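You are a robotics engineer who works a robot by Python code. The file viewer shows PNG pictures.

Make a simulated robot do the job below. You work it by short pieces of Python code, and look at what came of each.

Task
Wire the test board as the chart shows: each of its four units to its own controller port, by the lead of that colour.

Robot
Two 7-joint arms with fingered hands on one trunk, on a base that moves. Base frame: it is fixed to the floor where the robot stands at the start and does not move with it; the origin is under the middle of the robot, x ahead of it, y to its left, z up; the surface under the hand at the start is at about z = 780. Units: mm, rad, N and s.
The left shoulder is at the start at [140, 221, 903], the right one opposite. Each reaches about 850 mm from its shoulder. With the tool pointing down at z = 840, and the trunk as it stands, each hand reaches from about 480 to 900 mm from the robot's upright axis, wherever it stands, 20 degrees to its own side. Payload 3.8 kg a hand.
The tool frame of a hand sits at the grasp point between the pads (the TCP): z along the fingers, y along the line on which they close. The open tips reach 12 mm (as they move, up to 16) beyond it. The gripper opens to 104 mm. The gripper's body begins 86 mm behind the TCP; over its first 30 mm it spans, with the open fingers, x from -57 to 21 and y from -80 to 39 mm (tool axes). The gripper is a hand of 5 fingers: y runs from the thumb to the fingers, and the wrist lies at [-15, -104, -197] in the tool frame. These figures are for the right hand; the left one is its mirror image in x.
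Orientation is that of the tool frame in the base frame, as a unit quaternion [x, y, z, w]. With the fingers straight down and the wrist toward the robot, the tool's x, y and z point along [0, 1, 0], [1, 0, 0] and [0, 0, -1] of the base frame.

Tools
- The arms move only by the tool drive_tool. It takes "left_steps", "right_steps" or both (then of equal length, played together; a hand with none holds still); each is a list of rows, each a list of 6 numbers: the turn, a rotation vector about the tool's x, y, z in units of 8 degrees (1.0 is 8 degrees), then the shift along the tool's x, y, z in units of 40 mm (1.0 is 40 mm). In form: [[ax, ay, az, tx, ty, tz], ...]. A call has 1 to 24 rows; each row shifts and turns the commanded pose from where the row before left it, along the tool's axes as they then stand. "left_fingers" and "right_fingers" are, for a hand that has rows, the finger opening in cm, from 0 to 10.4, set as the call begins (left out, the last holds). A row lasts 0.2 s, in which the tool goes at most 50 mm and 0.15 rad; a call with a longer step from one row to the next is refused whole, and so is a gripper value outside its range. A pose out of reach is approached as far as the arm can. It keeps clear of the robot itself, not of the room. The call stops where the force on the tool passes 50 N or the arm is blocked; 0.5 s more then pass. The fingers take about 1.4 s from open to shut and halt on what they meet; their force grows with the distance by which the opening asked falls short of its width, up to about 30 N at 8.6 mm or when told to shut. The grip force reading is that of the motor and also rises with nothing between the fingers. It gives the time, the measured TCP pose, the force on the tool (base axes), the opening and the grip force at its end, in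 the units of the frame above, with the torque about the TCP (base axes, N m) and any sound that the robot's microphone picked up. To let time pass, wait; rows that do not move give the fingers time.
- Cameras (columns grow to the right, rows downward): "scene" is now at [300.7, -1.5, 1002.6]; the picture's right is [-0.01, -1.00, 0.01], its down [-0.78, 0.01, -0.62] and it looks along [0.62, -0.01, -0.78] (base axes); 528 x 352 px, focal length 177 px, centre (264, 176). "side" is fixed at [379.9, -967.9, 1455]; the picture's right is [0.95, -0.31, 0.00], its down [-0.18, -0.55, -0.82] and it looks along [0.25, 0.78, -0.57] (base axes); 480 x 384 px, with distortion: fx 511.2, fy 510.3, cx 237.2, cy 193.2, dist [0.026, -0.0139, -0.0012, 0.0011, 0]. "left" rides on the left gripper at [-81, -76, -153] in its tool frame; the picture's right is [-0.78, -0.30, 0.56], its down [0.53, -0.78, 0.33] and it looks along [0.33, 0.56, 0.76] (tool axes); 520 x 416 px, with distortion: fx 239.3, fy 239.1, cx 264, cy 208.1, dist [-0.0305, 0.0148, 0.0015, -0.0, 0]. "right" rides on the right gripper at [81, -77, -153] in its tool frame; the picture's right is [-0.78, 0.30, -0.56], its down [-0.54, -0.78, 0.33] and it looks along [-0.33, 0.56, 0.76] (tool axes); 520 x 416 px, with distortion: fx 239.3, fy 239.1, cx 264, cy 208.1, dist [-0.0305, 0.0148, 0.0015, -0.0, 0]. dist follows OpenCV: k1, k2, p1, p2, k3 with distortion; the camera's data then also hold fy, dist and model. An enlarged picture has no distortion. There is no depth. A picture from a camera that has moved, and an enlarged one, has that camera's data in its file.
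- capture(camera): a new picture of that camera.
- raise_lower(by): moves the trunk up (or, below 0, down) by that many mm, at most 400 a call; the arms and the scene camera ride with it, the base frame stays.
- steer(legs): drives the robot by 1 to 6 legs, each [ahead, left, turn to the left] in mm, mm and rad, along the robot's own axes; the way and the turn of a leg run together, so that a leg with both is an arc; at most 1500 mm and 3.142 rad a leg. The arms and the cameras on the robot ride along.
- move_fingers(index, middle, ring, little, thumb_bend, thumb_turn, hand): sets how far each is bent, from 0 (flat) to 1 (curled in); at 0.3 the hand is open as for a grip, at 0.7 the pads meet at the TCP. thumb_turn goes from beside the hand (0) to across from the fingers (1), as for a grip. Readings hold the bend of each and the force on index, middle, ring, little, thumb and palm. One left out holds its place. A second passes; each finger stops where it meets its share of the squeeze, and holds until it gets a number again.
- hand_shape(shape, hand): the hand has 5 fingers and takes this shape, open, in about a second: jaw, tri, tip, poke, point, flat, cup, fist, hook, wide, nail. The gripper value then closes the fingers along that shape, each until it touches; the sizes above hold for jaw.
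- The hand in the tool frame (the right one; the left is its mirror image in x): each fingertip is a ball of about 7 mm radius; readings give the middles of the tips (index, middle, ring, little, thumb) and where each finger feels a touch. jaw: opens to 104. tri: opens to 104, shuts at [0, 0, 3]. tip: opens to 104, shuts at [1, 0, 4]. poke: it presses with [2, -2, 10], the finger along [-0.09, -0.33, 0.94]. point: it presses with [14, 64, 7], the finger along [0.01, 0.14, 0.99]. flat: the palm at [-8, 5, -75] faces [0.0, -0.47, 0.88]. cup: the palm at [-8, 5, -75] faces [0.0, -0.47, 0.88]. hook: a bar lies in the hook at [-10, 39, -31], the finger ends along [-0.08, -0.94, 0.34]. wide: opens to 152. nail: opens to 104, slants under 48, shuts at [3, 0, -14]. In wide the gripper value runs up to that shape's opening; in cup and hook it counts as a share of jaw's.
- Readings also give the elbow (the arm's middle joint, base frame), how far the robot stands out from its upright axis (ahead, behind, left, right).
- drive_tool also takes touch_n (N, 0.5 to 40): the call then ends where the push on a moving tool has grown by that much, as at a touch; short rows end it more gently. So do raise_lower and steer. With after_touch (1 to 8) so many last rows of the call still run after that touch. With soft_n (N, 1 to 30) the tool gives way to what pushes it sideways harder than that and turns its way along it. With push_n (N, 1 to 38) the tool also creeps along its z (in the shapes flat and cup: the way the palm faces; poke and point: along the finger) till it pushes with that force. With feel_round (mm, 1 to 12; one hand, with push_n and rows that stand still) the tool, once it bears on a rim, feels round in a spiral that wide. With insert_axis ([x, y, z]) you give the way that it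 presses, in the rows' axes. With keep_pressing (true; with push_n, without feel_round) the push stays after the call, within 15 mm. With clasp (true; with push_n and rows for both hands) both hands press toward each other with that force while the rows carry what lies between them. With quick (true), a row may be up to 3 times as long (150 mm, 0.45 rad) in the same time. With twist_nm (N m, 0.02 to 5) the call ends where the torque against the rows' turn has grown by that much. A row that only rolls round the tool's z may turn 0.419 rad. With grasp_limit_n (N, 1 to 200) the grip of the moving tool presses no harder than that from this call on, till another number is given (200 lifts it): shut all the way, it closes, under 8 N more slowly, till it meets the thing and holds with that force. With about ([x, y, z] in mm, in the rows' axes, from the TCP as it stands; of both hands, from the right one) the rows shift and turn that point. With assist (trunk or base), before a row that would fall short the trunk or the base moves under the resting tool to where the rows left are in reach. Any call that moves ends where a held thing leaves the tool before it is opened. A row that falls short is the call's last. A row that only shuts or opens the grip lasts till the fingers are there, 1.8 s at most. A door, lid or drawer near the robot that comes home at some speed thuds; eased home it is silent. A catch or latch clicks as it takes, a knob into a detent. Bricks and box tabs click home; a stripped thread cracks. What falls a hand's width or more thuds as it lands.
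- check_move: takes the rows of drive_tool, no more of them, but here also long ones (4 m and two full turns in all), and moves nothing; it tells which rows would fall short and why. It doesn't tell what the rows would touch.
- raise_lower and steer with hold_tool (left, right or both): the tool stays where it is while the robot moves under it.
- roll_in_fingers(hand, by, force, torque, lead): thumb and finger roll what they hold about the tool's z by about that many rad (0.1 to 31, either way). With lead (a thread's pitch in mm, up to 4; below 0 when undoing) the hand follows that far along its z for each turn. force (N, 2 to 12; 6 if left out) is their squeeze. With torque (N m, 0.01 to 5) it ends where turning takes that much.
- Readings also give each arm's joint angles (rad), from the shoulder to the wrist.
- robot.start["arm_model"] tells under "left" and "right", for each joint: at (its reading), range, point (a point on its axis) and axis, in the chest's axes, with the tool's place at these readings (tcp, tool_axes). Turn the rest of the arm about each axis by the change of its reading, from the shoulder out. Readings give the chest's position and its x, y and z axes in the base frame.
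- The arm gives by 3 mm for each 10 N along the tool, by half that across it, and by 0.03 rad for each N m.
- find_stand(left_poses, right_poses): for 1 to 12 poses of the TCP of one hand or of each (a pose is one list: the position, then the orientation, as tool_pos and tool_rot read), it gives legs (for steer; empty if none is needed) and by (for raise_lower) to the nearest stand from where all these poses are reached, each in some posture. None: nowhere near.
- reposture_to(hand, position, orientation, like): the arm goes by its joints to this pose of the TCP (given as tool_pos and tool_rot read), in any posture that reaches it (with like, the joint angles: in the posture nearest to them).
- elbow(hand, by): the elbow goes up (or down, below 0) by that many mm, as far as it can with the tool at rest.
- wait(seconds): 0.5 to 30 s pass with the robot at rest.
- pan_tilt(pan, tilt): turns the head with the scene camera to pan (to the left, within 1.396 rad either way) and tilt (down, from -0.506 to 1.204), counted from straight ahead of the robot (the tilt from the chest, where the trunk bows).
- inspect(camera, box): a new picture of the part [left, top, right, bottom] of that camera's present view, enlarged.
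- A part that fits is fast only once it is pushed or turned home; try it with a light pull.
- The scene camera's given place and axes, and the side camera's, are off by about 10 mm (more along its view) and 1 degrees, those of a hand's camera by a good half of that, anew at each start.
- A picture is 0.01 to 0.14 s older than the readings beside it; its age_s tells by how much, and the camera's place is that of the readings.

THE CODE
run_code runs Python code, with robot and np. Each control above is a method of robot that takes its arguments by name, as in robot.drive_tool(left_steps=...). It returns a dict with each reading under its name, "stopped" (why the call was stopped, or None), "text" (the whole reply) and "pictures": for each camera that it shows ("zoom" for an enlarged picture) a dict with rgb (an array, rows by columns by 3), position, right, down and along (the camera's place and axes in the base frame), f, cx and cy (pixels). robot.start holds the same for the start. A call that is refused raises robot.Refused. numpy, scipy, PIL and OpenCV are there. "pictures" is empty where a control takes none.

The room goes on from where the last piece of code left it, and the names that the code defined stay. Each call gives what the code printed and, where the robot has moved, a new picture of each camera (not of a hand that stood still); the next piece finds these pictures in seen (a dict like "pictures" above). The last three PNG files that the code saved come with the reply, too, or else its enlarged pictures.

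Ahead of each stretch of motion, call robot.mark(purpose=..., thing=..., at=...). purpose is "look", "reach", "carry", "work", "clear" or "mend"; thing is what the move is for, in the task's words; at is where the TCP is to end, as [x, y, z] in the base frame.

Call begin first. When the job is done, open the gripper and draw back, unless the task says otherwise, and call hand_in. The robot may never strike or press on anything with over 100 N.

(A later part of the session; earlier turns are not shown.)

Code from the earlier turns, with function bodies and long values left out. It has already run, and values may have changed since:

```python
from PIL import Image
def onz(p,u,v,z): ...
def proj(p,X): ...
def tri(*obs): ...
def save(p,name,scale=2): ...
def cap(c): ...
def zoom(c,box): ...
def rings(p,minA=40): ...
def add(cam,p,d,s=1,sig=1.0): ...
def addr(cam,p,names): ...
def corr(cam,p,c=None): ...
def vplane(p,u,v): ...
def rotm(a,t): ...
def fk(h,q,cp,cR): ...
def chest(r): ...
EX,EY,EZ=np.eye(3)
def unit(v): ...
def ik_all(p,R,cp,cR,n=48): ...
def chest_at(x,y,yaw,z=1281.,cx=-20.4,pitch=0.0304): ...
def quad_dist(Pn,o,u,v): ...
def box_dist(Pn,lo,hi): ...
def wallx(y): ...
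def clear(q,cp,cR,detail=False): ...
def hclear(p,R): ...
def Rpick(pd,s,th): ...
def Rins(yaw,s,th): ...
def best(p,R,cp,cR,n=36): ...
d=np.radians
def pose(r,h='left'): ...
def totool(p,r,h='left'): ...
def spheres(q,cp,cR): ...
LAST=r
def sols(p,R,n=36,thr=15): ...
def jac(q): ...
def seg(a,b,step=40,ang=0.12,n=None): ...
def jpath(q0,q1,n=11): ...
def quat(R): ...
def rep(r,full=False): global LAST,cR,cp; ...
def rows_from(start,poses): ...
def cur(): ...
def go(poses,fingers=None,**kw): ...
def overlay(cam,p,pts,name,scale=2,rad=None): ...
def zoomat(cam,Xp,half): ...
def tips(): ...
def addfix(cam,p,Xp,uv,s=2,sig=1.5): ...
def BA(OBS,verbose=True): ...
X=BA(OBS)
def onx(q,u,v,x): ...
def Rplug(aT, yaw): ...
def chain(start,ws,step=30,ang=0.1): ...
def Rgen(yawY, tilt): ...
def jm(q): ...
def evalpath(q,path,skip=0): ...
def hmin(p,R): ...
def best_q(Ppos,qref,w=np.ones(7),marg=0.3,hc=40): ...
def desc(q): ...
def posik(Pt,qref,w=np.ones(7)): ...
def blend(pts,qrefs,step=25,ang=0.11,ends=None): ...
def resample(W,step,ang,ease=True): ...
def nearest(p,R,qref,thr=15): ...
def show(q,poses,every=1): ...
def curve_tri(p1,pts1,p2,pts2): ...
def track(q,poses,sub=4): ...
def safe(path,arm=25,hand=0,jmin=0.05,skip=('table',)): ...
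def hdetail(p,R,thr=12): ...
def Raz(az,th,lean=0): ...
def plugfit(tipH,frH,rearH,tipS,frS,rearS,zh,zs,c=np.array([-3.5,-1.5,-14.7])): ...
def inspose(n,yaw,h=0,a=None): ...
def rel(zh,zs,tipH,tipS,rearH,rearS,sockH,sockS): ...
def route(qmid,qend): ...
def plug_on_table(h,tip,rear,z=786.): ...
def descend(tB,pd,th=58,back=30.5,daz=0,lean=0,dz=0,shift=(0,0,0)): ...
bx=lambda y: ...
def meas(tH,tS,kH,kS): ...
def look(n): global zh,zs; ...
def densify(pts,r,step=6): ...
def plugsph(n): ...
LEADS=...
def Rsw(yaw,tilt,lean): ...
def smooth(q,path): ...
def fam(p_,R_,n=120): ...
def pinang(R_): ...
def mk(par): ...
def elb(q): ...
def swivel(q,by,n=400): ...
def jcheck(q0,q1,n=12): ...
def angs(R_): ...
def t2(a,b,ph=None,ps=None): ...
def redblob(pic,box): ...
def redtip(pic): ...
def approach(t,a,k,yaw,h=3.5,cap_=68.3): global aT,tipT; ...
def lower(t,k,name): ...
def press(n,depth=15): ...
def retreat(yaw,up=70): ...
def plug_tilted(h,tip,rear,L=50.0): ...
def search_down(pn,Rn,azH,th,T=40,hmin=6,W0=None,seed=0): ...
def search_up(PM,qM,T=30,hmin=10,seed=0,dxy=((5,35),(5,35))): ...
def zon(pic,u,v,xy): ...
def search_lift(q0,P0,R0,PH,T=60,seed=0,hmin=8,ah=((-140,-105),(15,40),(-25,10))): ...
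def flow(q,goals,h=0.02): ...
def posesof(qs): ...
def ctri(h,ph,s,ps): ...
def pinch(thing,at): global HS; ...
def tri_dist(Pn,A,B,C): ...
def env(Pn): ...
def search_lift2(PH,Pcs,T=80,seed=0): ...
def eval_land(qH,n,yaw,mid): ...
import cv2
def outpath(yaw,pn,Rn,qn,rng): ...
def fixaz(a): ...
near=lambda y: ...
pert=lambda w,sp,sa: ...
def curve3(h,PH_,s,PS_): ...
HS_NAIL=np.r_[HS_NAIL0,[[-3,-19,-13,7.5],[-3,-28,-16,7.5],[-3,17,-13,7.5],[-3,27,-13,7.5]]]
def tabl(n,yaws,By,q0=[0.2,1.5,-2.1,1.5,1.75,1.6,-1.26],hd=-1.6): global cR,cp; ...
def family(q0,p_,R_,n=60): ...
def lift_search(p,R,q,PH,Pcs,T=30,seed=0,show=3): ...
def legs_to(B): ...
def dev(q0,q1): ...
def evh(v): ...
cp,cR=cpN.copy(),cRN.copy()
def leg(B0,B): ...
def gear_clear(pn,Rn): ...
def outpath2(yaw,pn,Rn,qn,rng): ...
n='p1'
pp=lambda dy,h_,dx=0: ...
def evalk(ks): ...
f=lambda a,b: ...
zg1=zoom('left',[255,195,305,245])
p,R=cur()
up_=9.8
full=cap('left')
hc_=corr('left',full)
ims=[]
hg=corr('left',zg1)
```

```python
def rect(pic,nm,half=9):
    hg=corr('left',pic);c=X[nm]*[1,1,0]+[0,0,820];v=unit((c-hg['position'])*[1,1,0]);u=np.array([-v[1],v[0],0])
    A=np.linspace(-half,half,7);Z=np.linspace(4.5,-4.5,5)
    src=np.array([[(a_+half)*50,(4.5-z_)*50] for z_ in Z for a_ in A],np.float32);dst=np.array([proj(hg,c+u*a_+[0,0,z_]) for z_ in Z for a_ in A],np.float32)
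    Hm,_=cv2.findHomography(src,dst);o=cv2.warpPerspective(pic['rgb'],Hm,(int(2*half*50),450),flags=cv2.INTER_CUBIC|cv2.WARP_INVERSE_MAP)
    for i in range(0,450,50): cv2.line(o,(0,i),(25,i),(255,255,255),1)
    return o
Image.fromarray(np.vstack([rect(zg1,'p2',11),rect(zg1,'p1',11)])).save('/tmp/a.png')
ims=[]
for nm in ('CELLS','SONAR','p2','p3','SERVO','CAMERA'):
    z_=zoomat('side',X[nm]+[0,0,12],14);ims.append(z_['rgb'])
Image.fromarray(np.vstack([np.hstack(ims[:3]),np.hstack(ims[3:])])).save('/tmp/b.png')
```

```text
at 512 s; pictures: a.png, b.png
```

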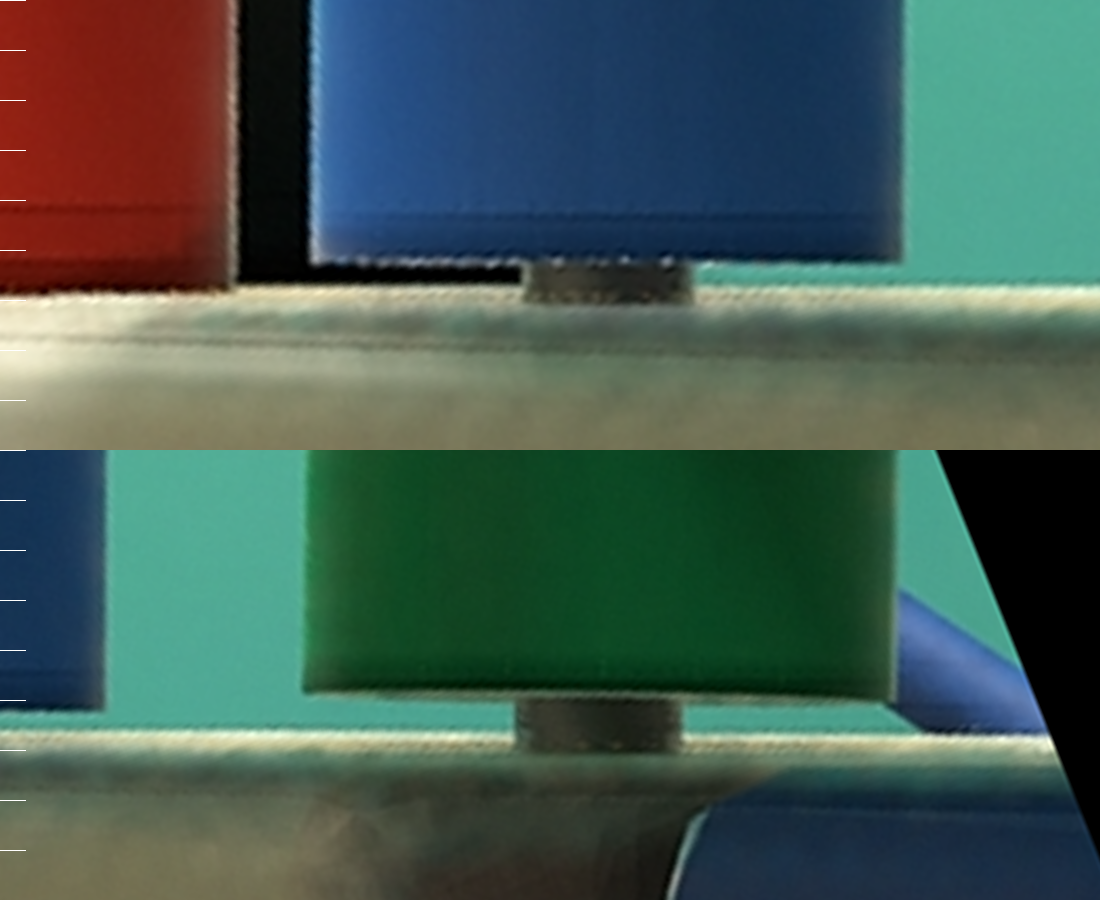

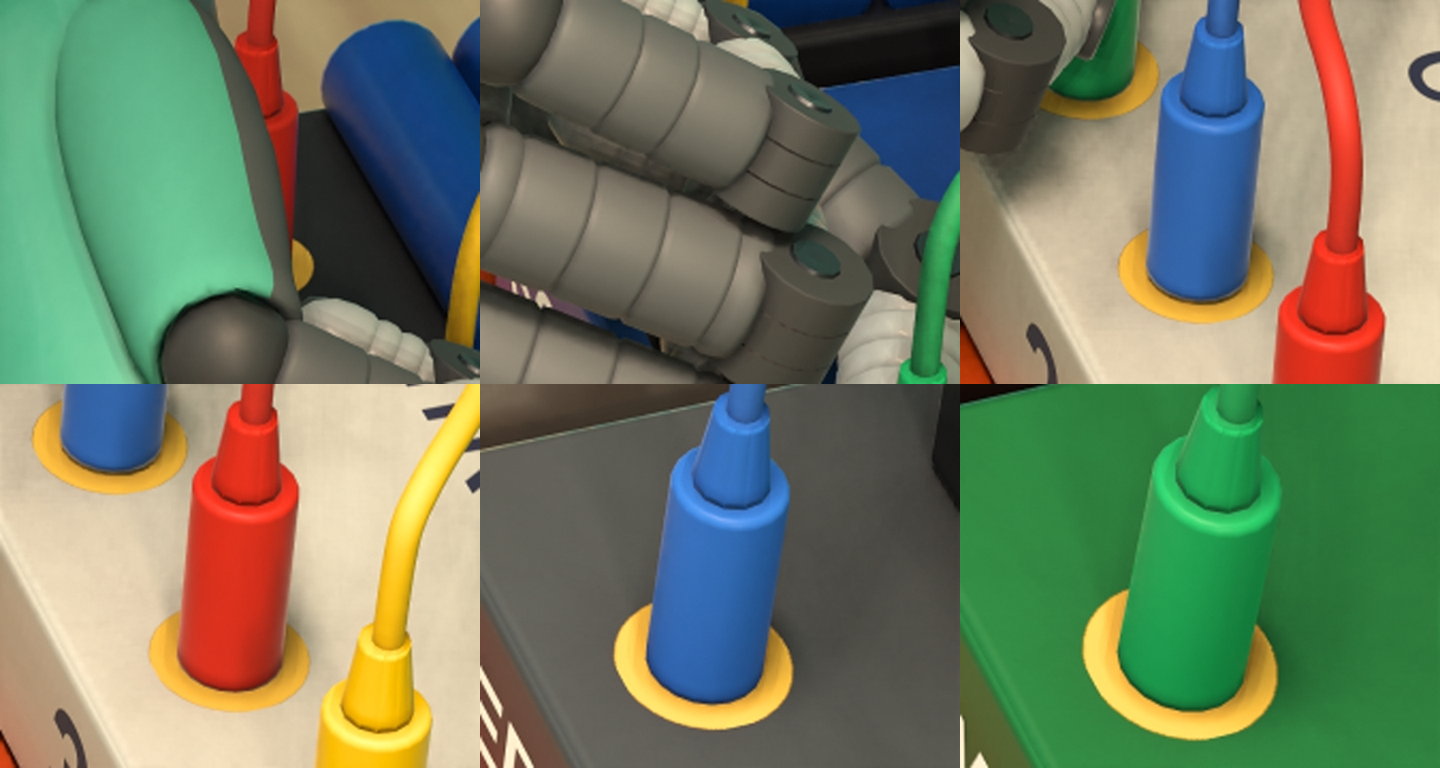

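```python
HS=HS_NAIL;p,R=cur();q=np.array(LAST['left_joint angles']);e=np.array([np.cos(d(-38.5)),np.sin(d(-38.5)),0])
LEADS['green']=np.r_[plugsph('CAMERA'),plugsph('p1'),densify([[708.4,-272,856],[709,-272,872],[714,-275,888],[726,-283,899],[742,-300,900],[752,-330,890],[755,-380,885],[735,-470,885],[700,-530,878]],2)]
s=corr('side',cap('side'));im=np.array(Image.fromarray(s['rgb']).resize((1920,1536),Image.LANCZOS))
for x in LEADS['green']: cv2.circle(im,tuple(np.int32(4*proj(s,x[:3]))),1,(255,0,0),-1)
Image.fromarray(im[700:1500,950:1650]).save('/tmp/a.png')
p0=p+[0,0,-1.5];Z=lambda a_:rotm(EZ,d(a_))@R
W0=chain((p0,R),[(p0-e*5+[0,0,8],R),(p0-e*8+[0,0,30],Z(-2)),(p0-e*9+[1,0,56],Z(-7)),(p0-e*6+[6,0,88],Z(-12))],step=8)
q3=track(q,W0)[-1];PT=np.array([745,-340,1030.]);qT=posik(PT,np.array([0.1,2.05,-1.95,1.65,1.4,1.6,-0.55]))
Bk=blend([W0[-1][0],[732,-292,972],PT],[q3,None,qT],step=8,ang=0.04,ends=(W0[-1][1],None))
A_=resample([(p0,R)]+W0,13,0.08,ease=False);B_=resample([W0[-1]]+Bk,24,0.11,ease=False)
for w,x in zip(A_+B_,track(q,A_+B_)): print(w[0].round(),int(clear(x,cp,cR)),round(jm(x),2),{k_:v for k_,v in hclear(*w).items() if v<30})
print(hclear(*B_[-1]))
```

```text
[ 711. -277.  846.] 7 0.19 {'gusset': 19, 'table': 20, 'board': 18, 'parts': 19, 'yellow': 5, 'red': 29, 'blue': 18, 'green': 6}
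[ 710. -276.  858.] 11 0.19 {'chart': 27, 'gusset': 25, 'parts': 20, 'yellow': 7, 'blue': 23, 'green': 10}
[ 709. -276.  871.] 11 0.18 {'chart': 26, 'parts': 25, 'yellow': 11, 'blue': 25, 'green': 10}
[ 709. -275.  884.] 15 0.17 {'chart': 27, 'yellow': 17, 'blue': 27, 'green': 12}
[ 711. -275.  897.] 24 0.17 {'chart': 29, 'yellow': 26, 'blue': 28, 'green': 15}
[ 714. -276.  910.] 30 0.16 {'blue': 27, 'green': 20}
[ 717. -277.  922.] 37 0.16 {'blue': 29, 'green': 28}
[ 723. -281.  943.] 49 0.18 {}
[ 729. -288.  963.] 65 0.21 {}
[ 735. -297.  982.] 84 0.24 {}
[ 739. -309. 1000.] 103 0.27 {}
[ 742. -324. 1016.] 120 0.31 {}
[ 745. -340. 1030.] 136 0.34 {}
{'chart': 48, 'gusset': 95, 'wall': 108, 'table': 234, 'board': 194, 'parts': 173, 'chart2': 284, 'scanner': 365, 'yellow': 145, 'red': 140, 'bat': 187, 'blue': 116, 'green': 120}
at 512 s; pictures: a.png
```

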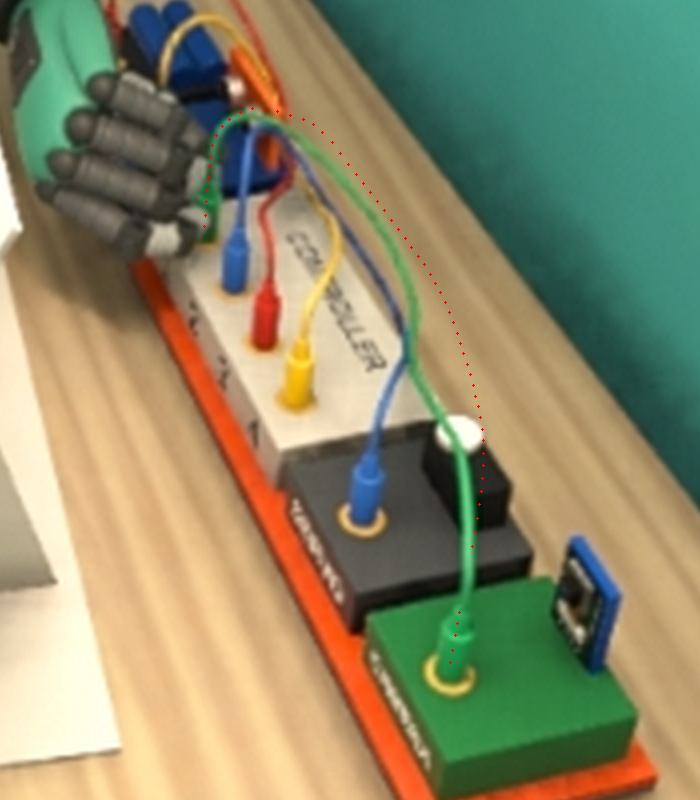

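```python
robot.mark(purpose='clear',thing="green lead's second plug in port 1",at=[float(v) for v in B_[-1][0]])
r=go([(p0,R)]*2,fingers=2.2)
r=go(A_)
if not r['stopped']:
    r=go(resample([cur()]+B_,22,0.1),fingers=10.4,grasp_limit_n=200)
ims=[];ZZ={}
for nm in ('CELLS','SONAR','p1','p2','p3','p4','SERVO','CAMERA'):
    z_=zoomat('side',X[nm]+[0,0,15],17);ZZ[nm]=z_;ims.append(z_['rgb'])
Image.fromarray(np.vstack([np.hstack(ims[:4]),np.hstack(ims[4:])])).save('/tmp/a.png')
save(zoom('side',[235,150,415,384]),'/tmp/b.png');save(cap('side'),'/tmp/c.png')
```

```text
t 513.1 stop None | p [ 715.4 -280.7  835.5] F [-0.6, 1.6, -0.4] w 12.2 g 0.1 ff [0.0, 0.0, 0.1, 0.0, 0.1, 0.1]
   q [ 0.07  1.38 -2.18  1.43  1.92  1.81 -1.22] el [612.6, -259.1, 1204.6] chart 8 hand yellow 0 chest [ 108.6 -217.9 1286.4]
    {"left joints allow a turn about the tool's z of": [1.396, -3.142]}
t 515.0 stop None | p [ 717.8 -276.1  923.8] F [0.1, 0.1, 0.4] w 22.5 g 0.0 ff [0.1, 0.0, 0.0, 0.0, 0.1, 0.0]
   q [ 0.05  1.64 -2.19  1.54  1.6   1.85 -1.23] el [622.0, -255.5, 1283.1] chart 37 hand green 29 chest [ 108.4 -217.8 1286.4]
    {"left joints allow a turn about the tool's z of": [1.571, -0.175]}
t 517.1 stop None | p [ 742.2 -337.3 1029.5] F [-0.1, 0.7, -0.1] w 92.5 g 0.2 ff [0.1, 0.0, 0.0, 0.0, 0.0, 0.1]
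   q [-0.03  2.06 -1.94  1.7   1.41  1.71 -0.56] el [600.5, -267.9, 1397.9] chart 134 hand chart 45 chest [ 109.2 -219.4 1287. ]
    {"left joints allow a turn about the tool's z of": [1.92, -2.618]}
at 530 s; pictures: scene, left, side, a.png, b.png, c.png
```

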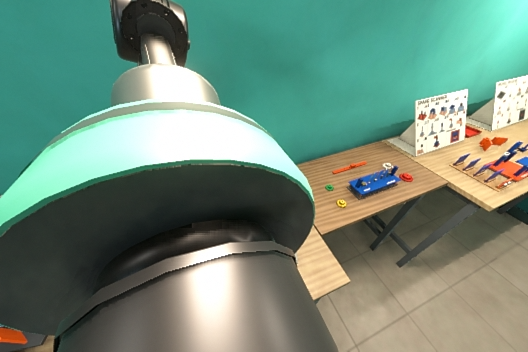

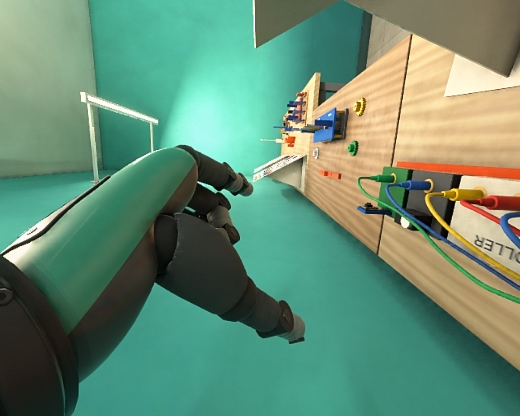

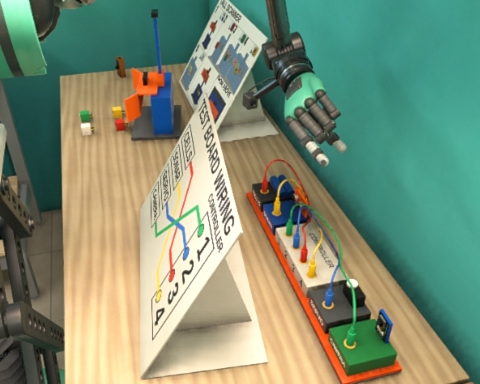

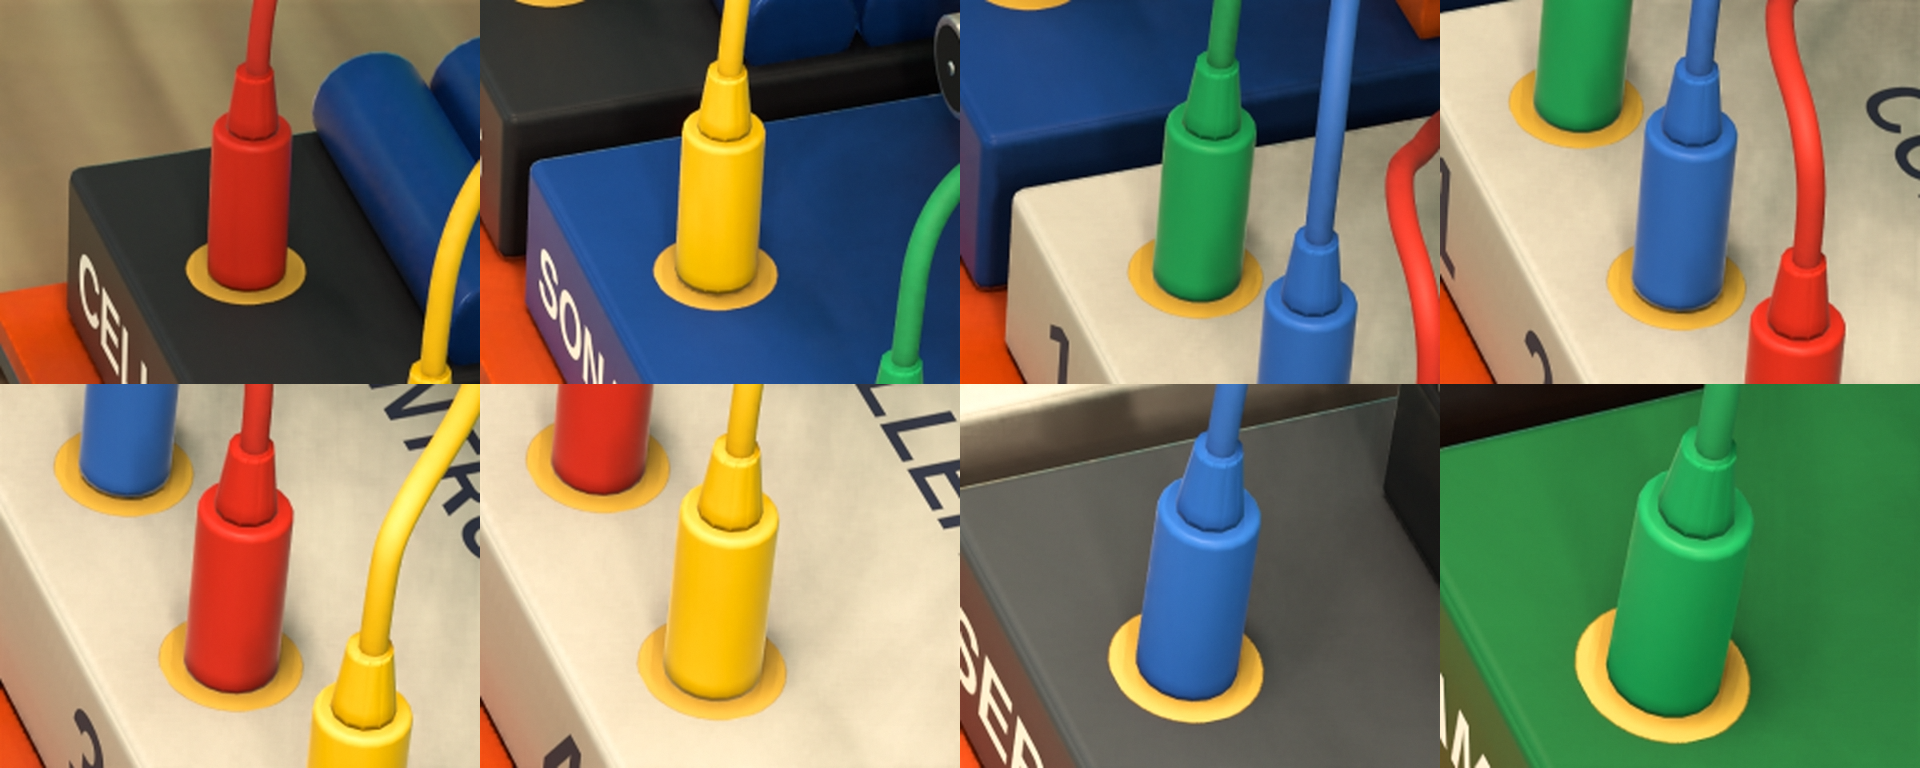

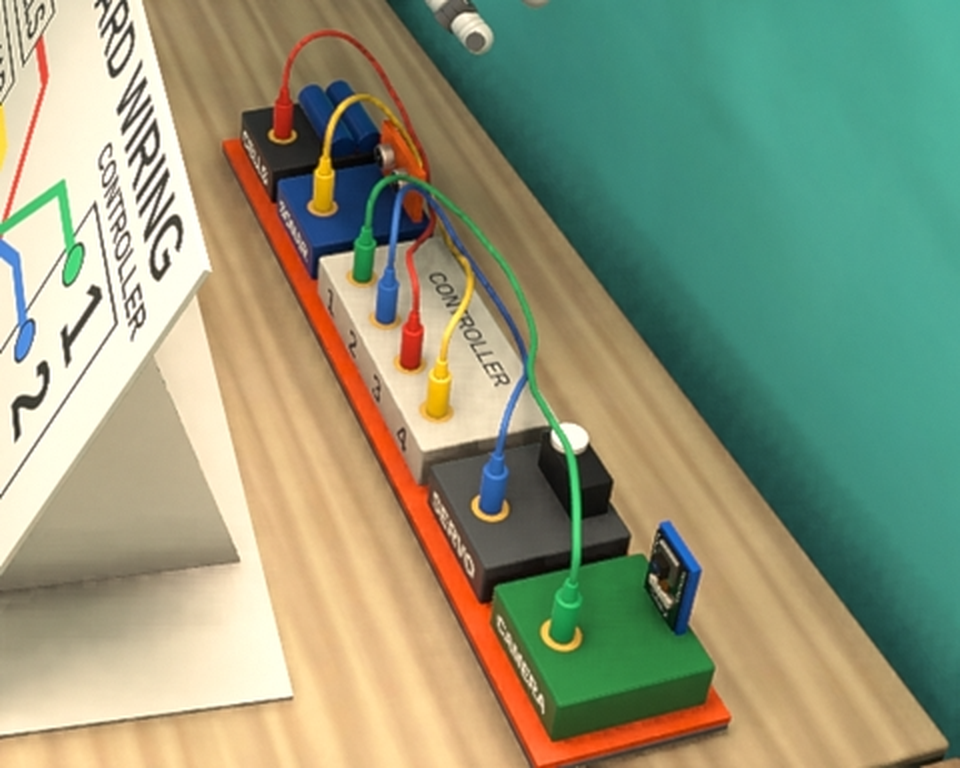

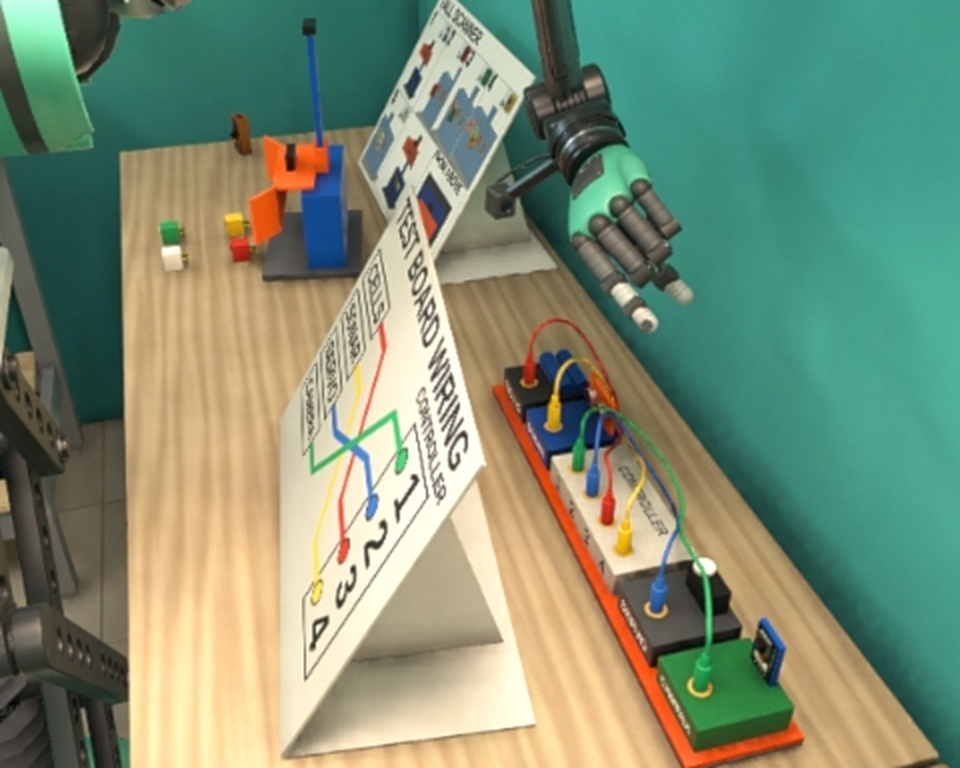

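```python
a0=robot.start['pictures']['side']['rgb'];a1=cap('side')['rgb']
g0=cv2.GaussianBlur(a0,(3,3),0).astype(float);g1=cv2.GaussianBlur(a1,(3,3),0).astype(float);g1*=np.median(g0.reshape(-1,3)/np.maximum(g1.reshape(-1,3),1),axis=0)
df=np.clip(np.abs(g0-g1)*3,0,255).astype(np.uint8)
Image.fromarray(np.hstack([a0,a1,df])).resize((2016,538),Image.LANCZOS).save('/tmp/a.png')
z1=zoom('side',[235,150,415,384]);save(z1,'/tmp/b.png');save(zoom('scene',[300,150,360,210]),'/tmp/c.png')
```

```text
at 535 s; pictures: b.png, c.png
```

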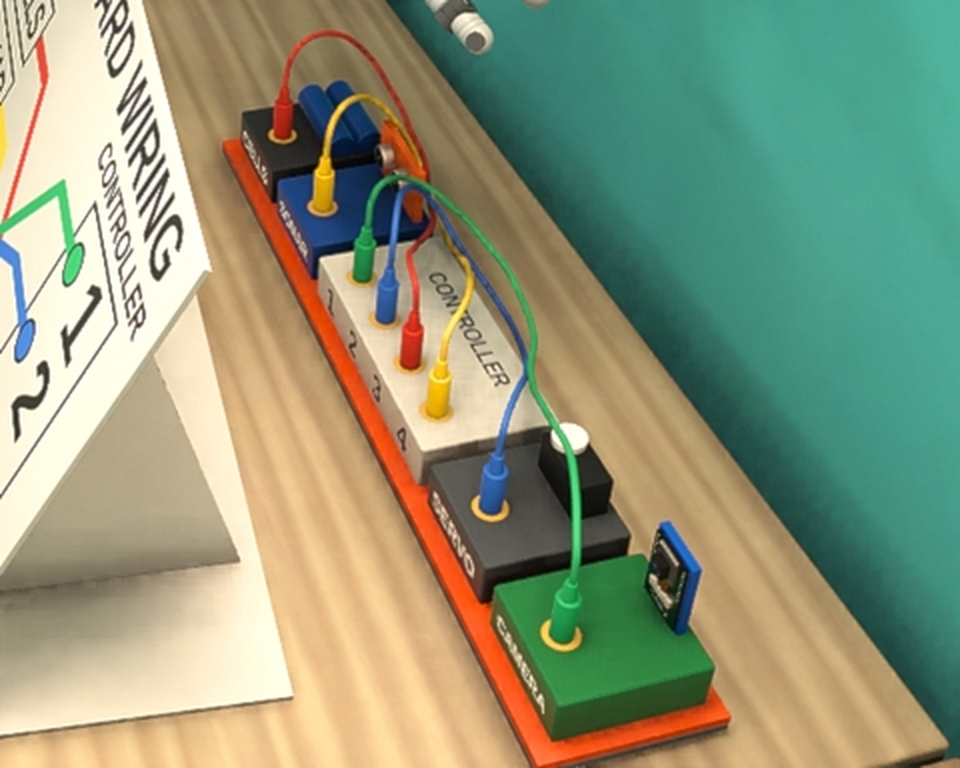

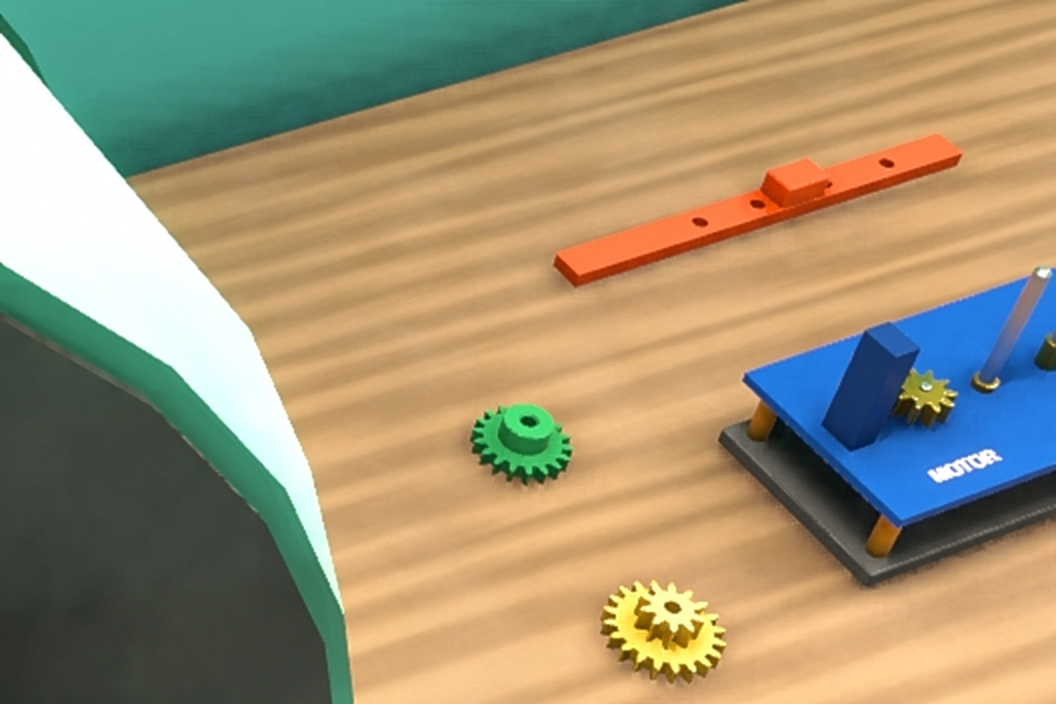

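View /tmp/a.png

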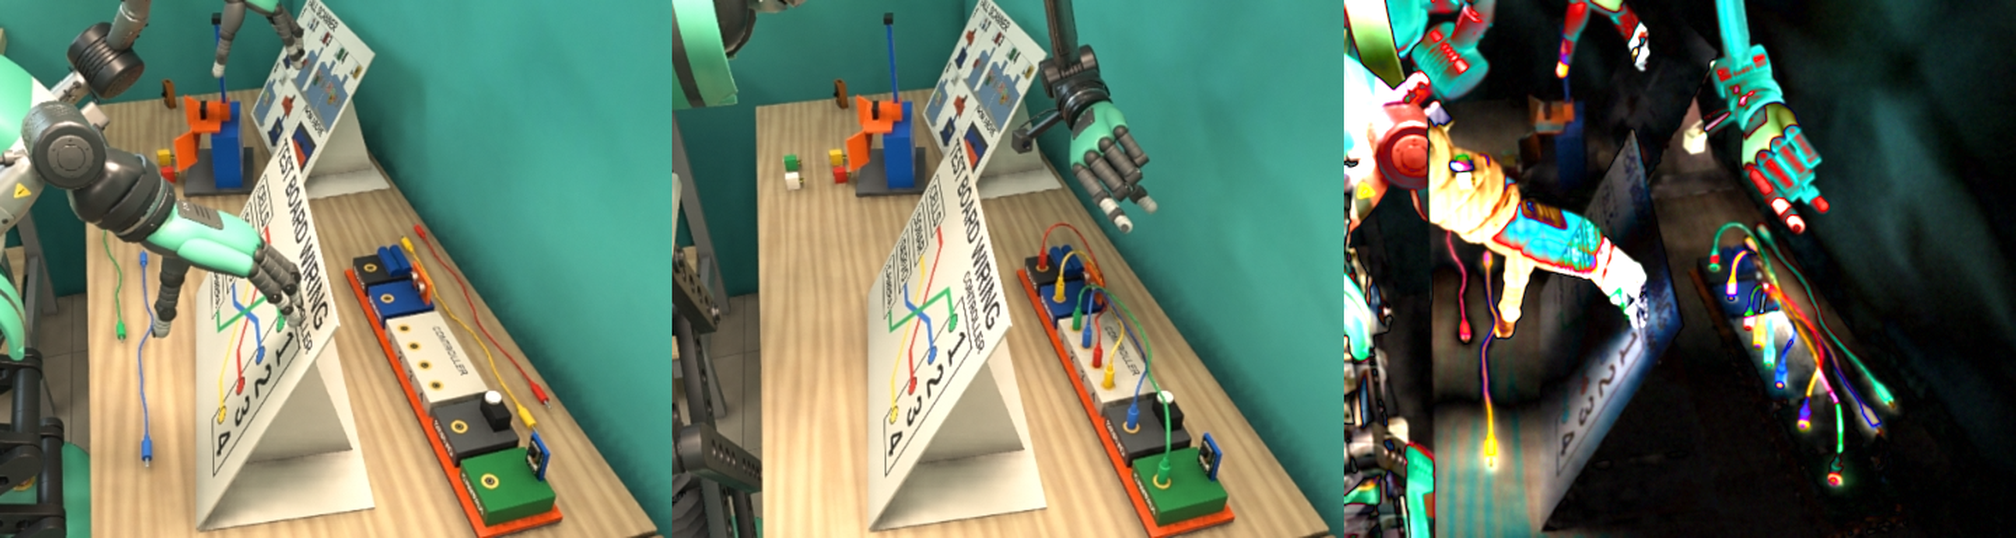

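Request:
hand_in()

```text
Handed in.
```

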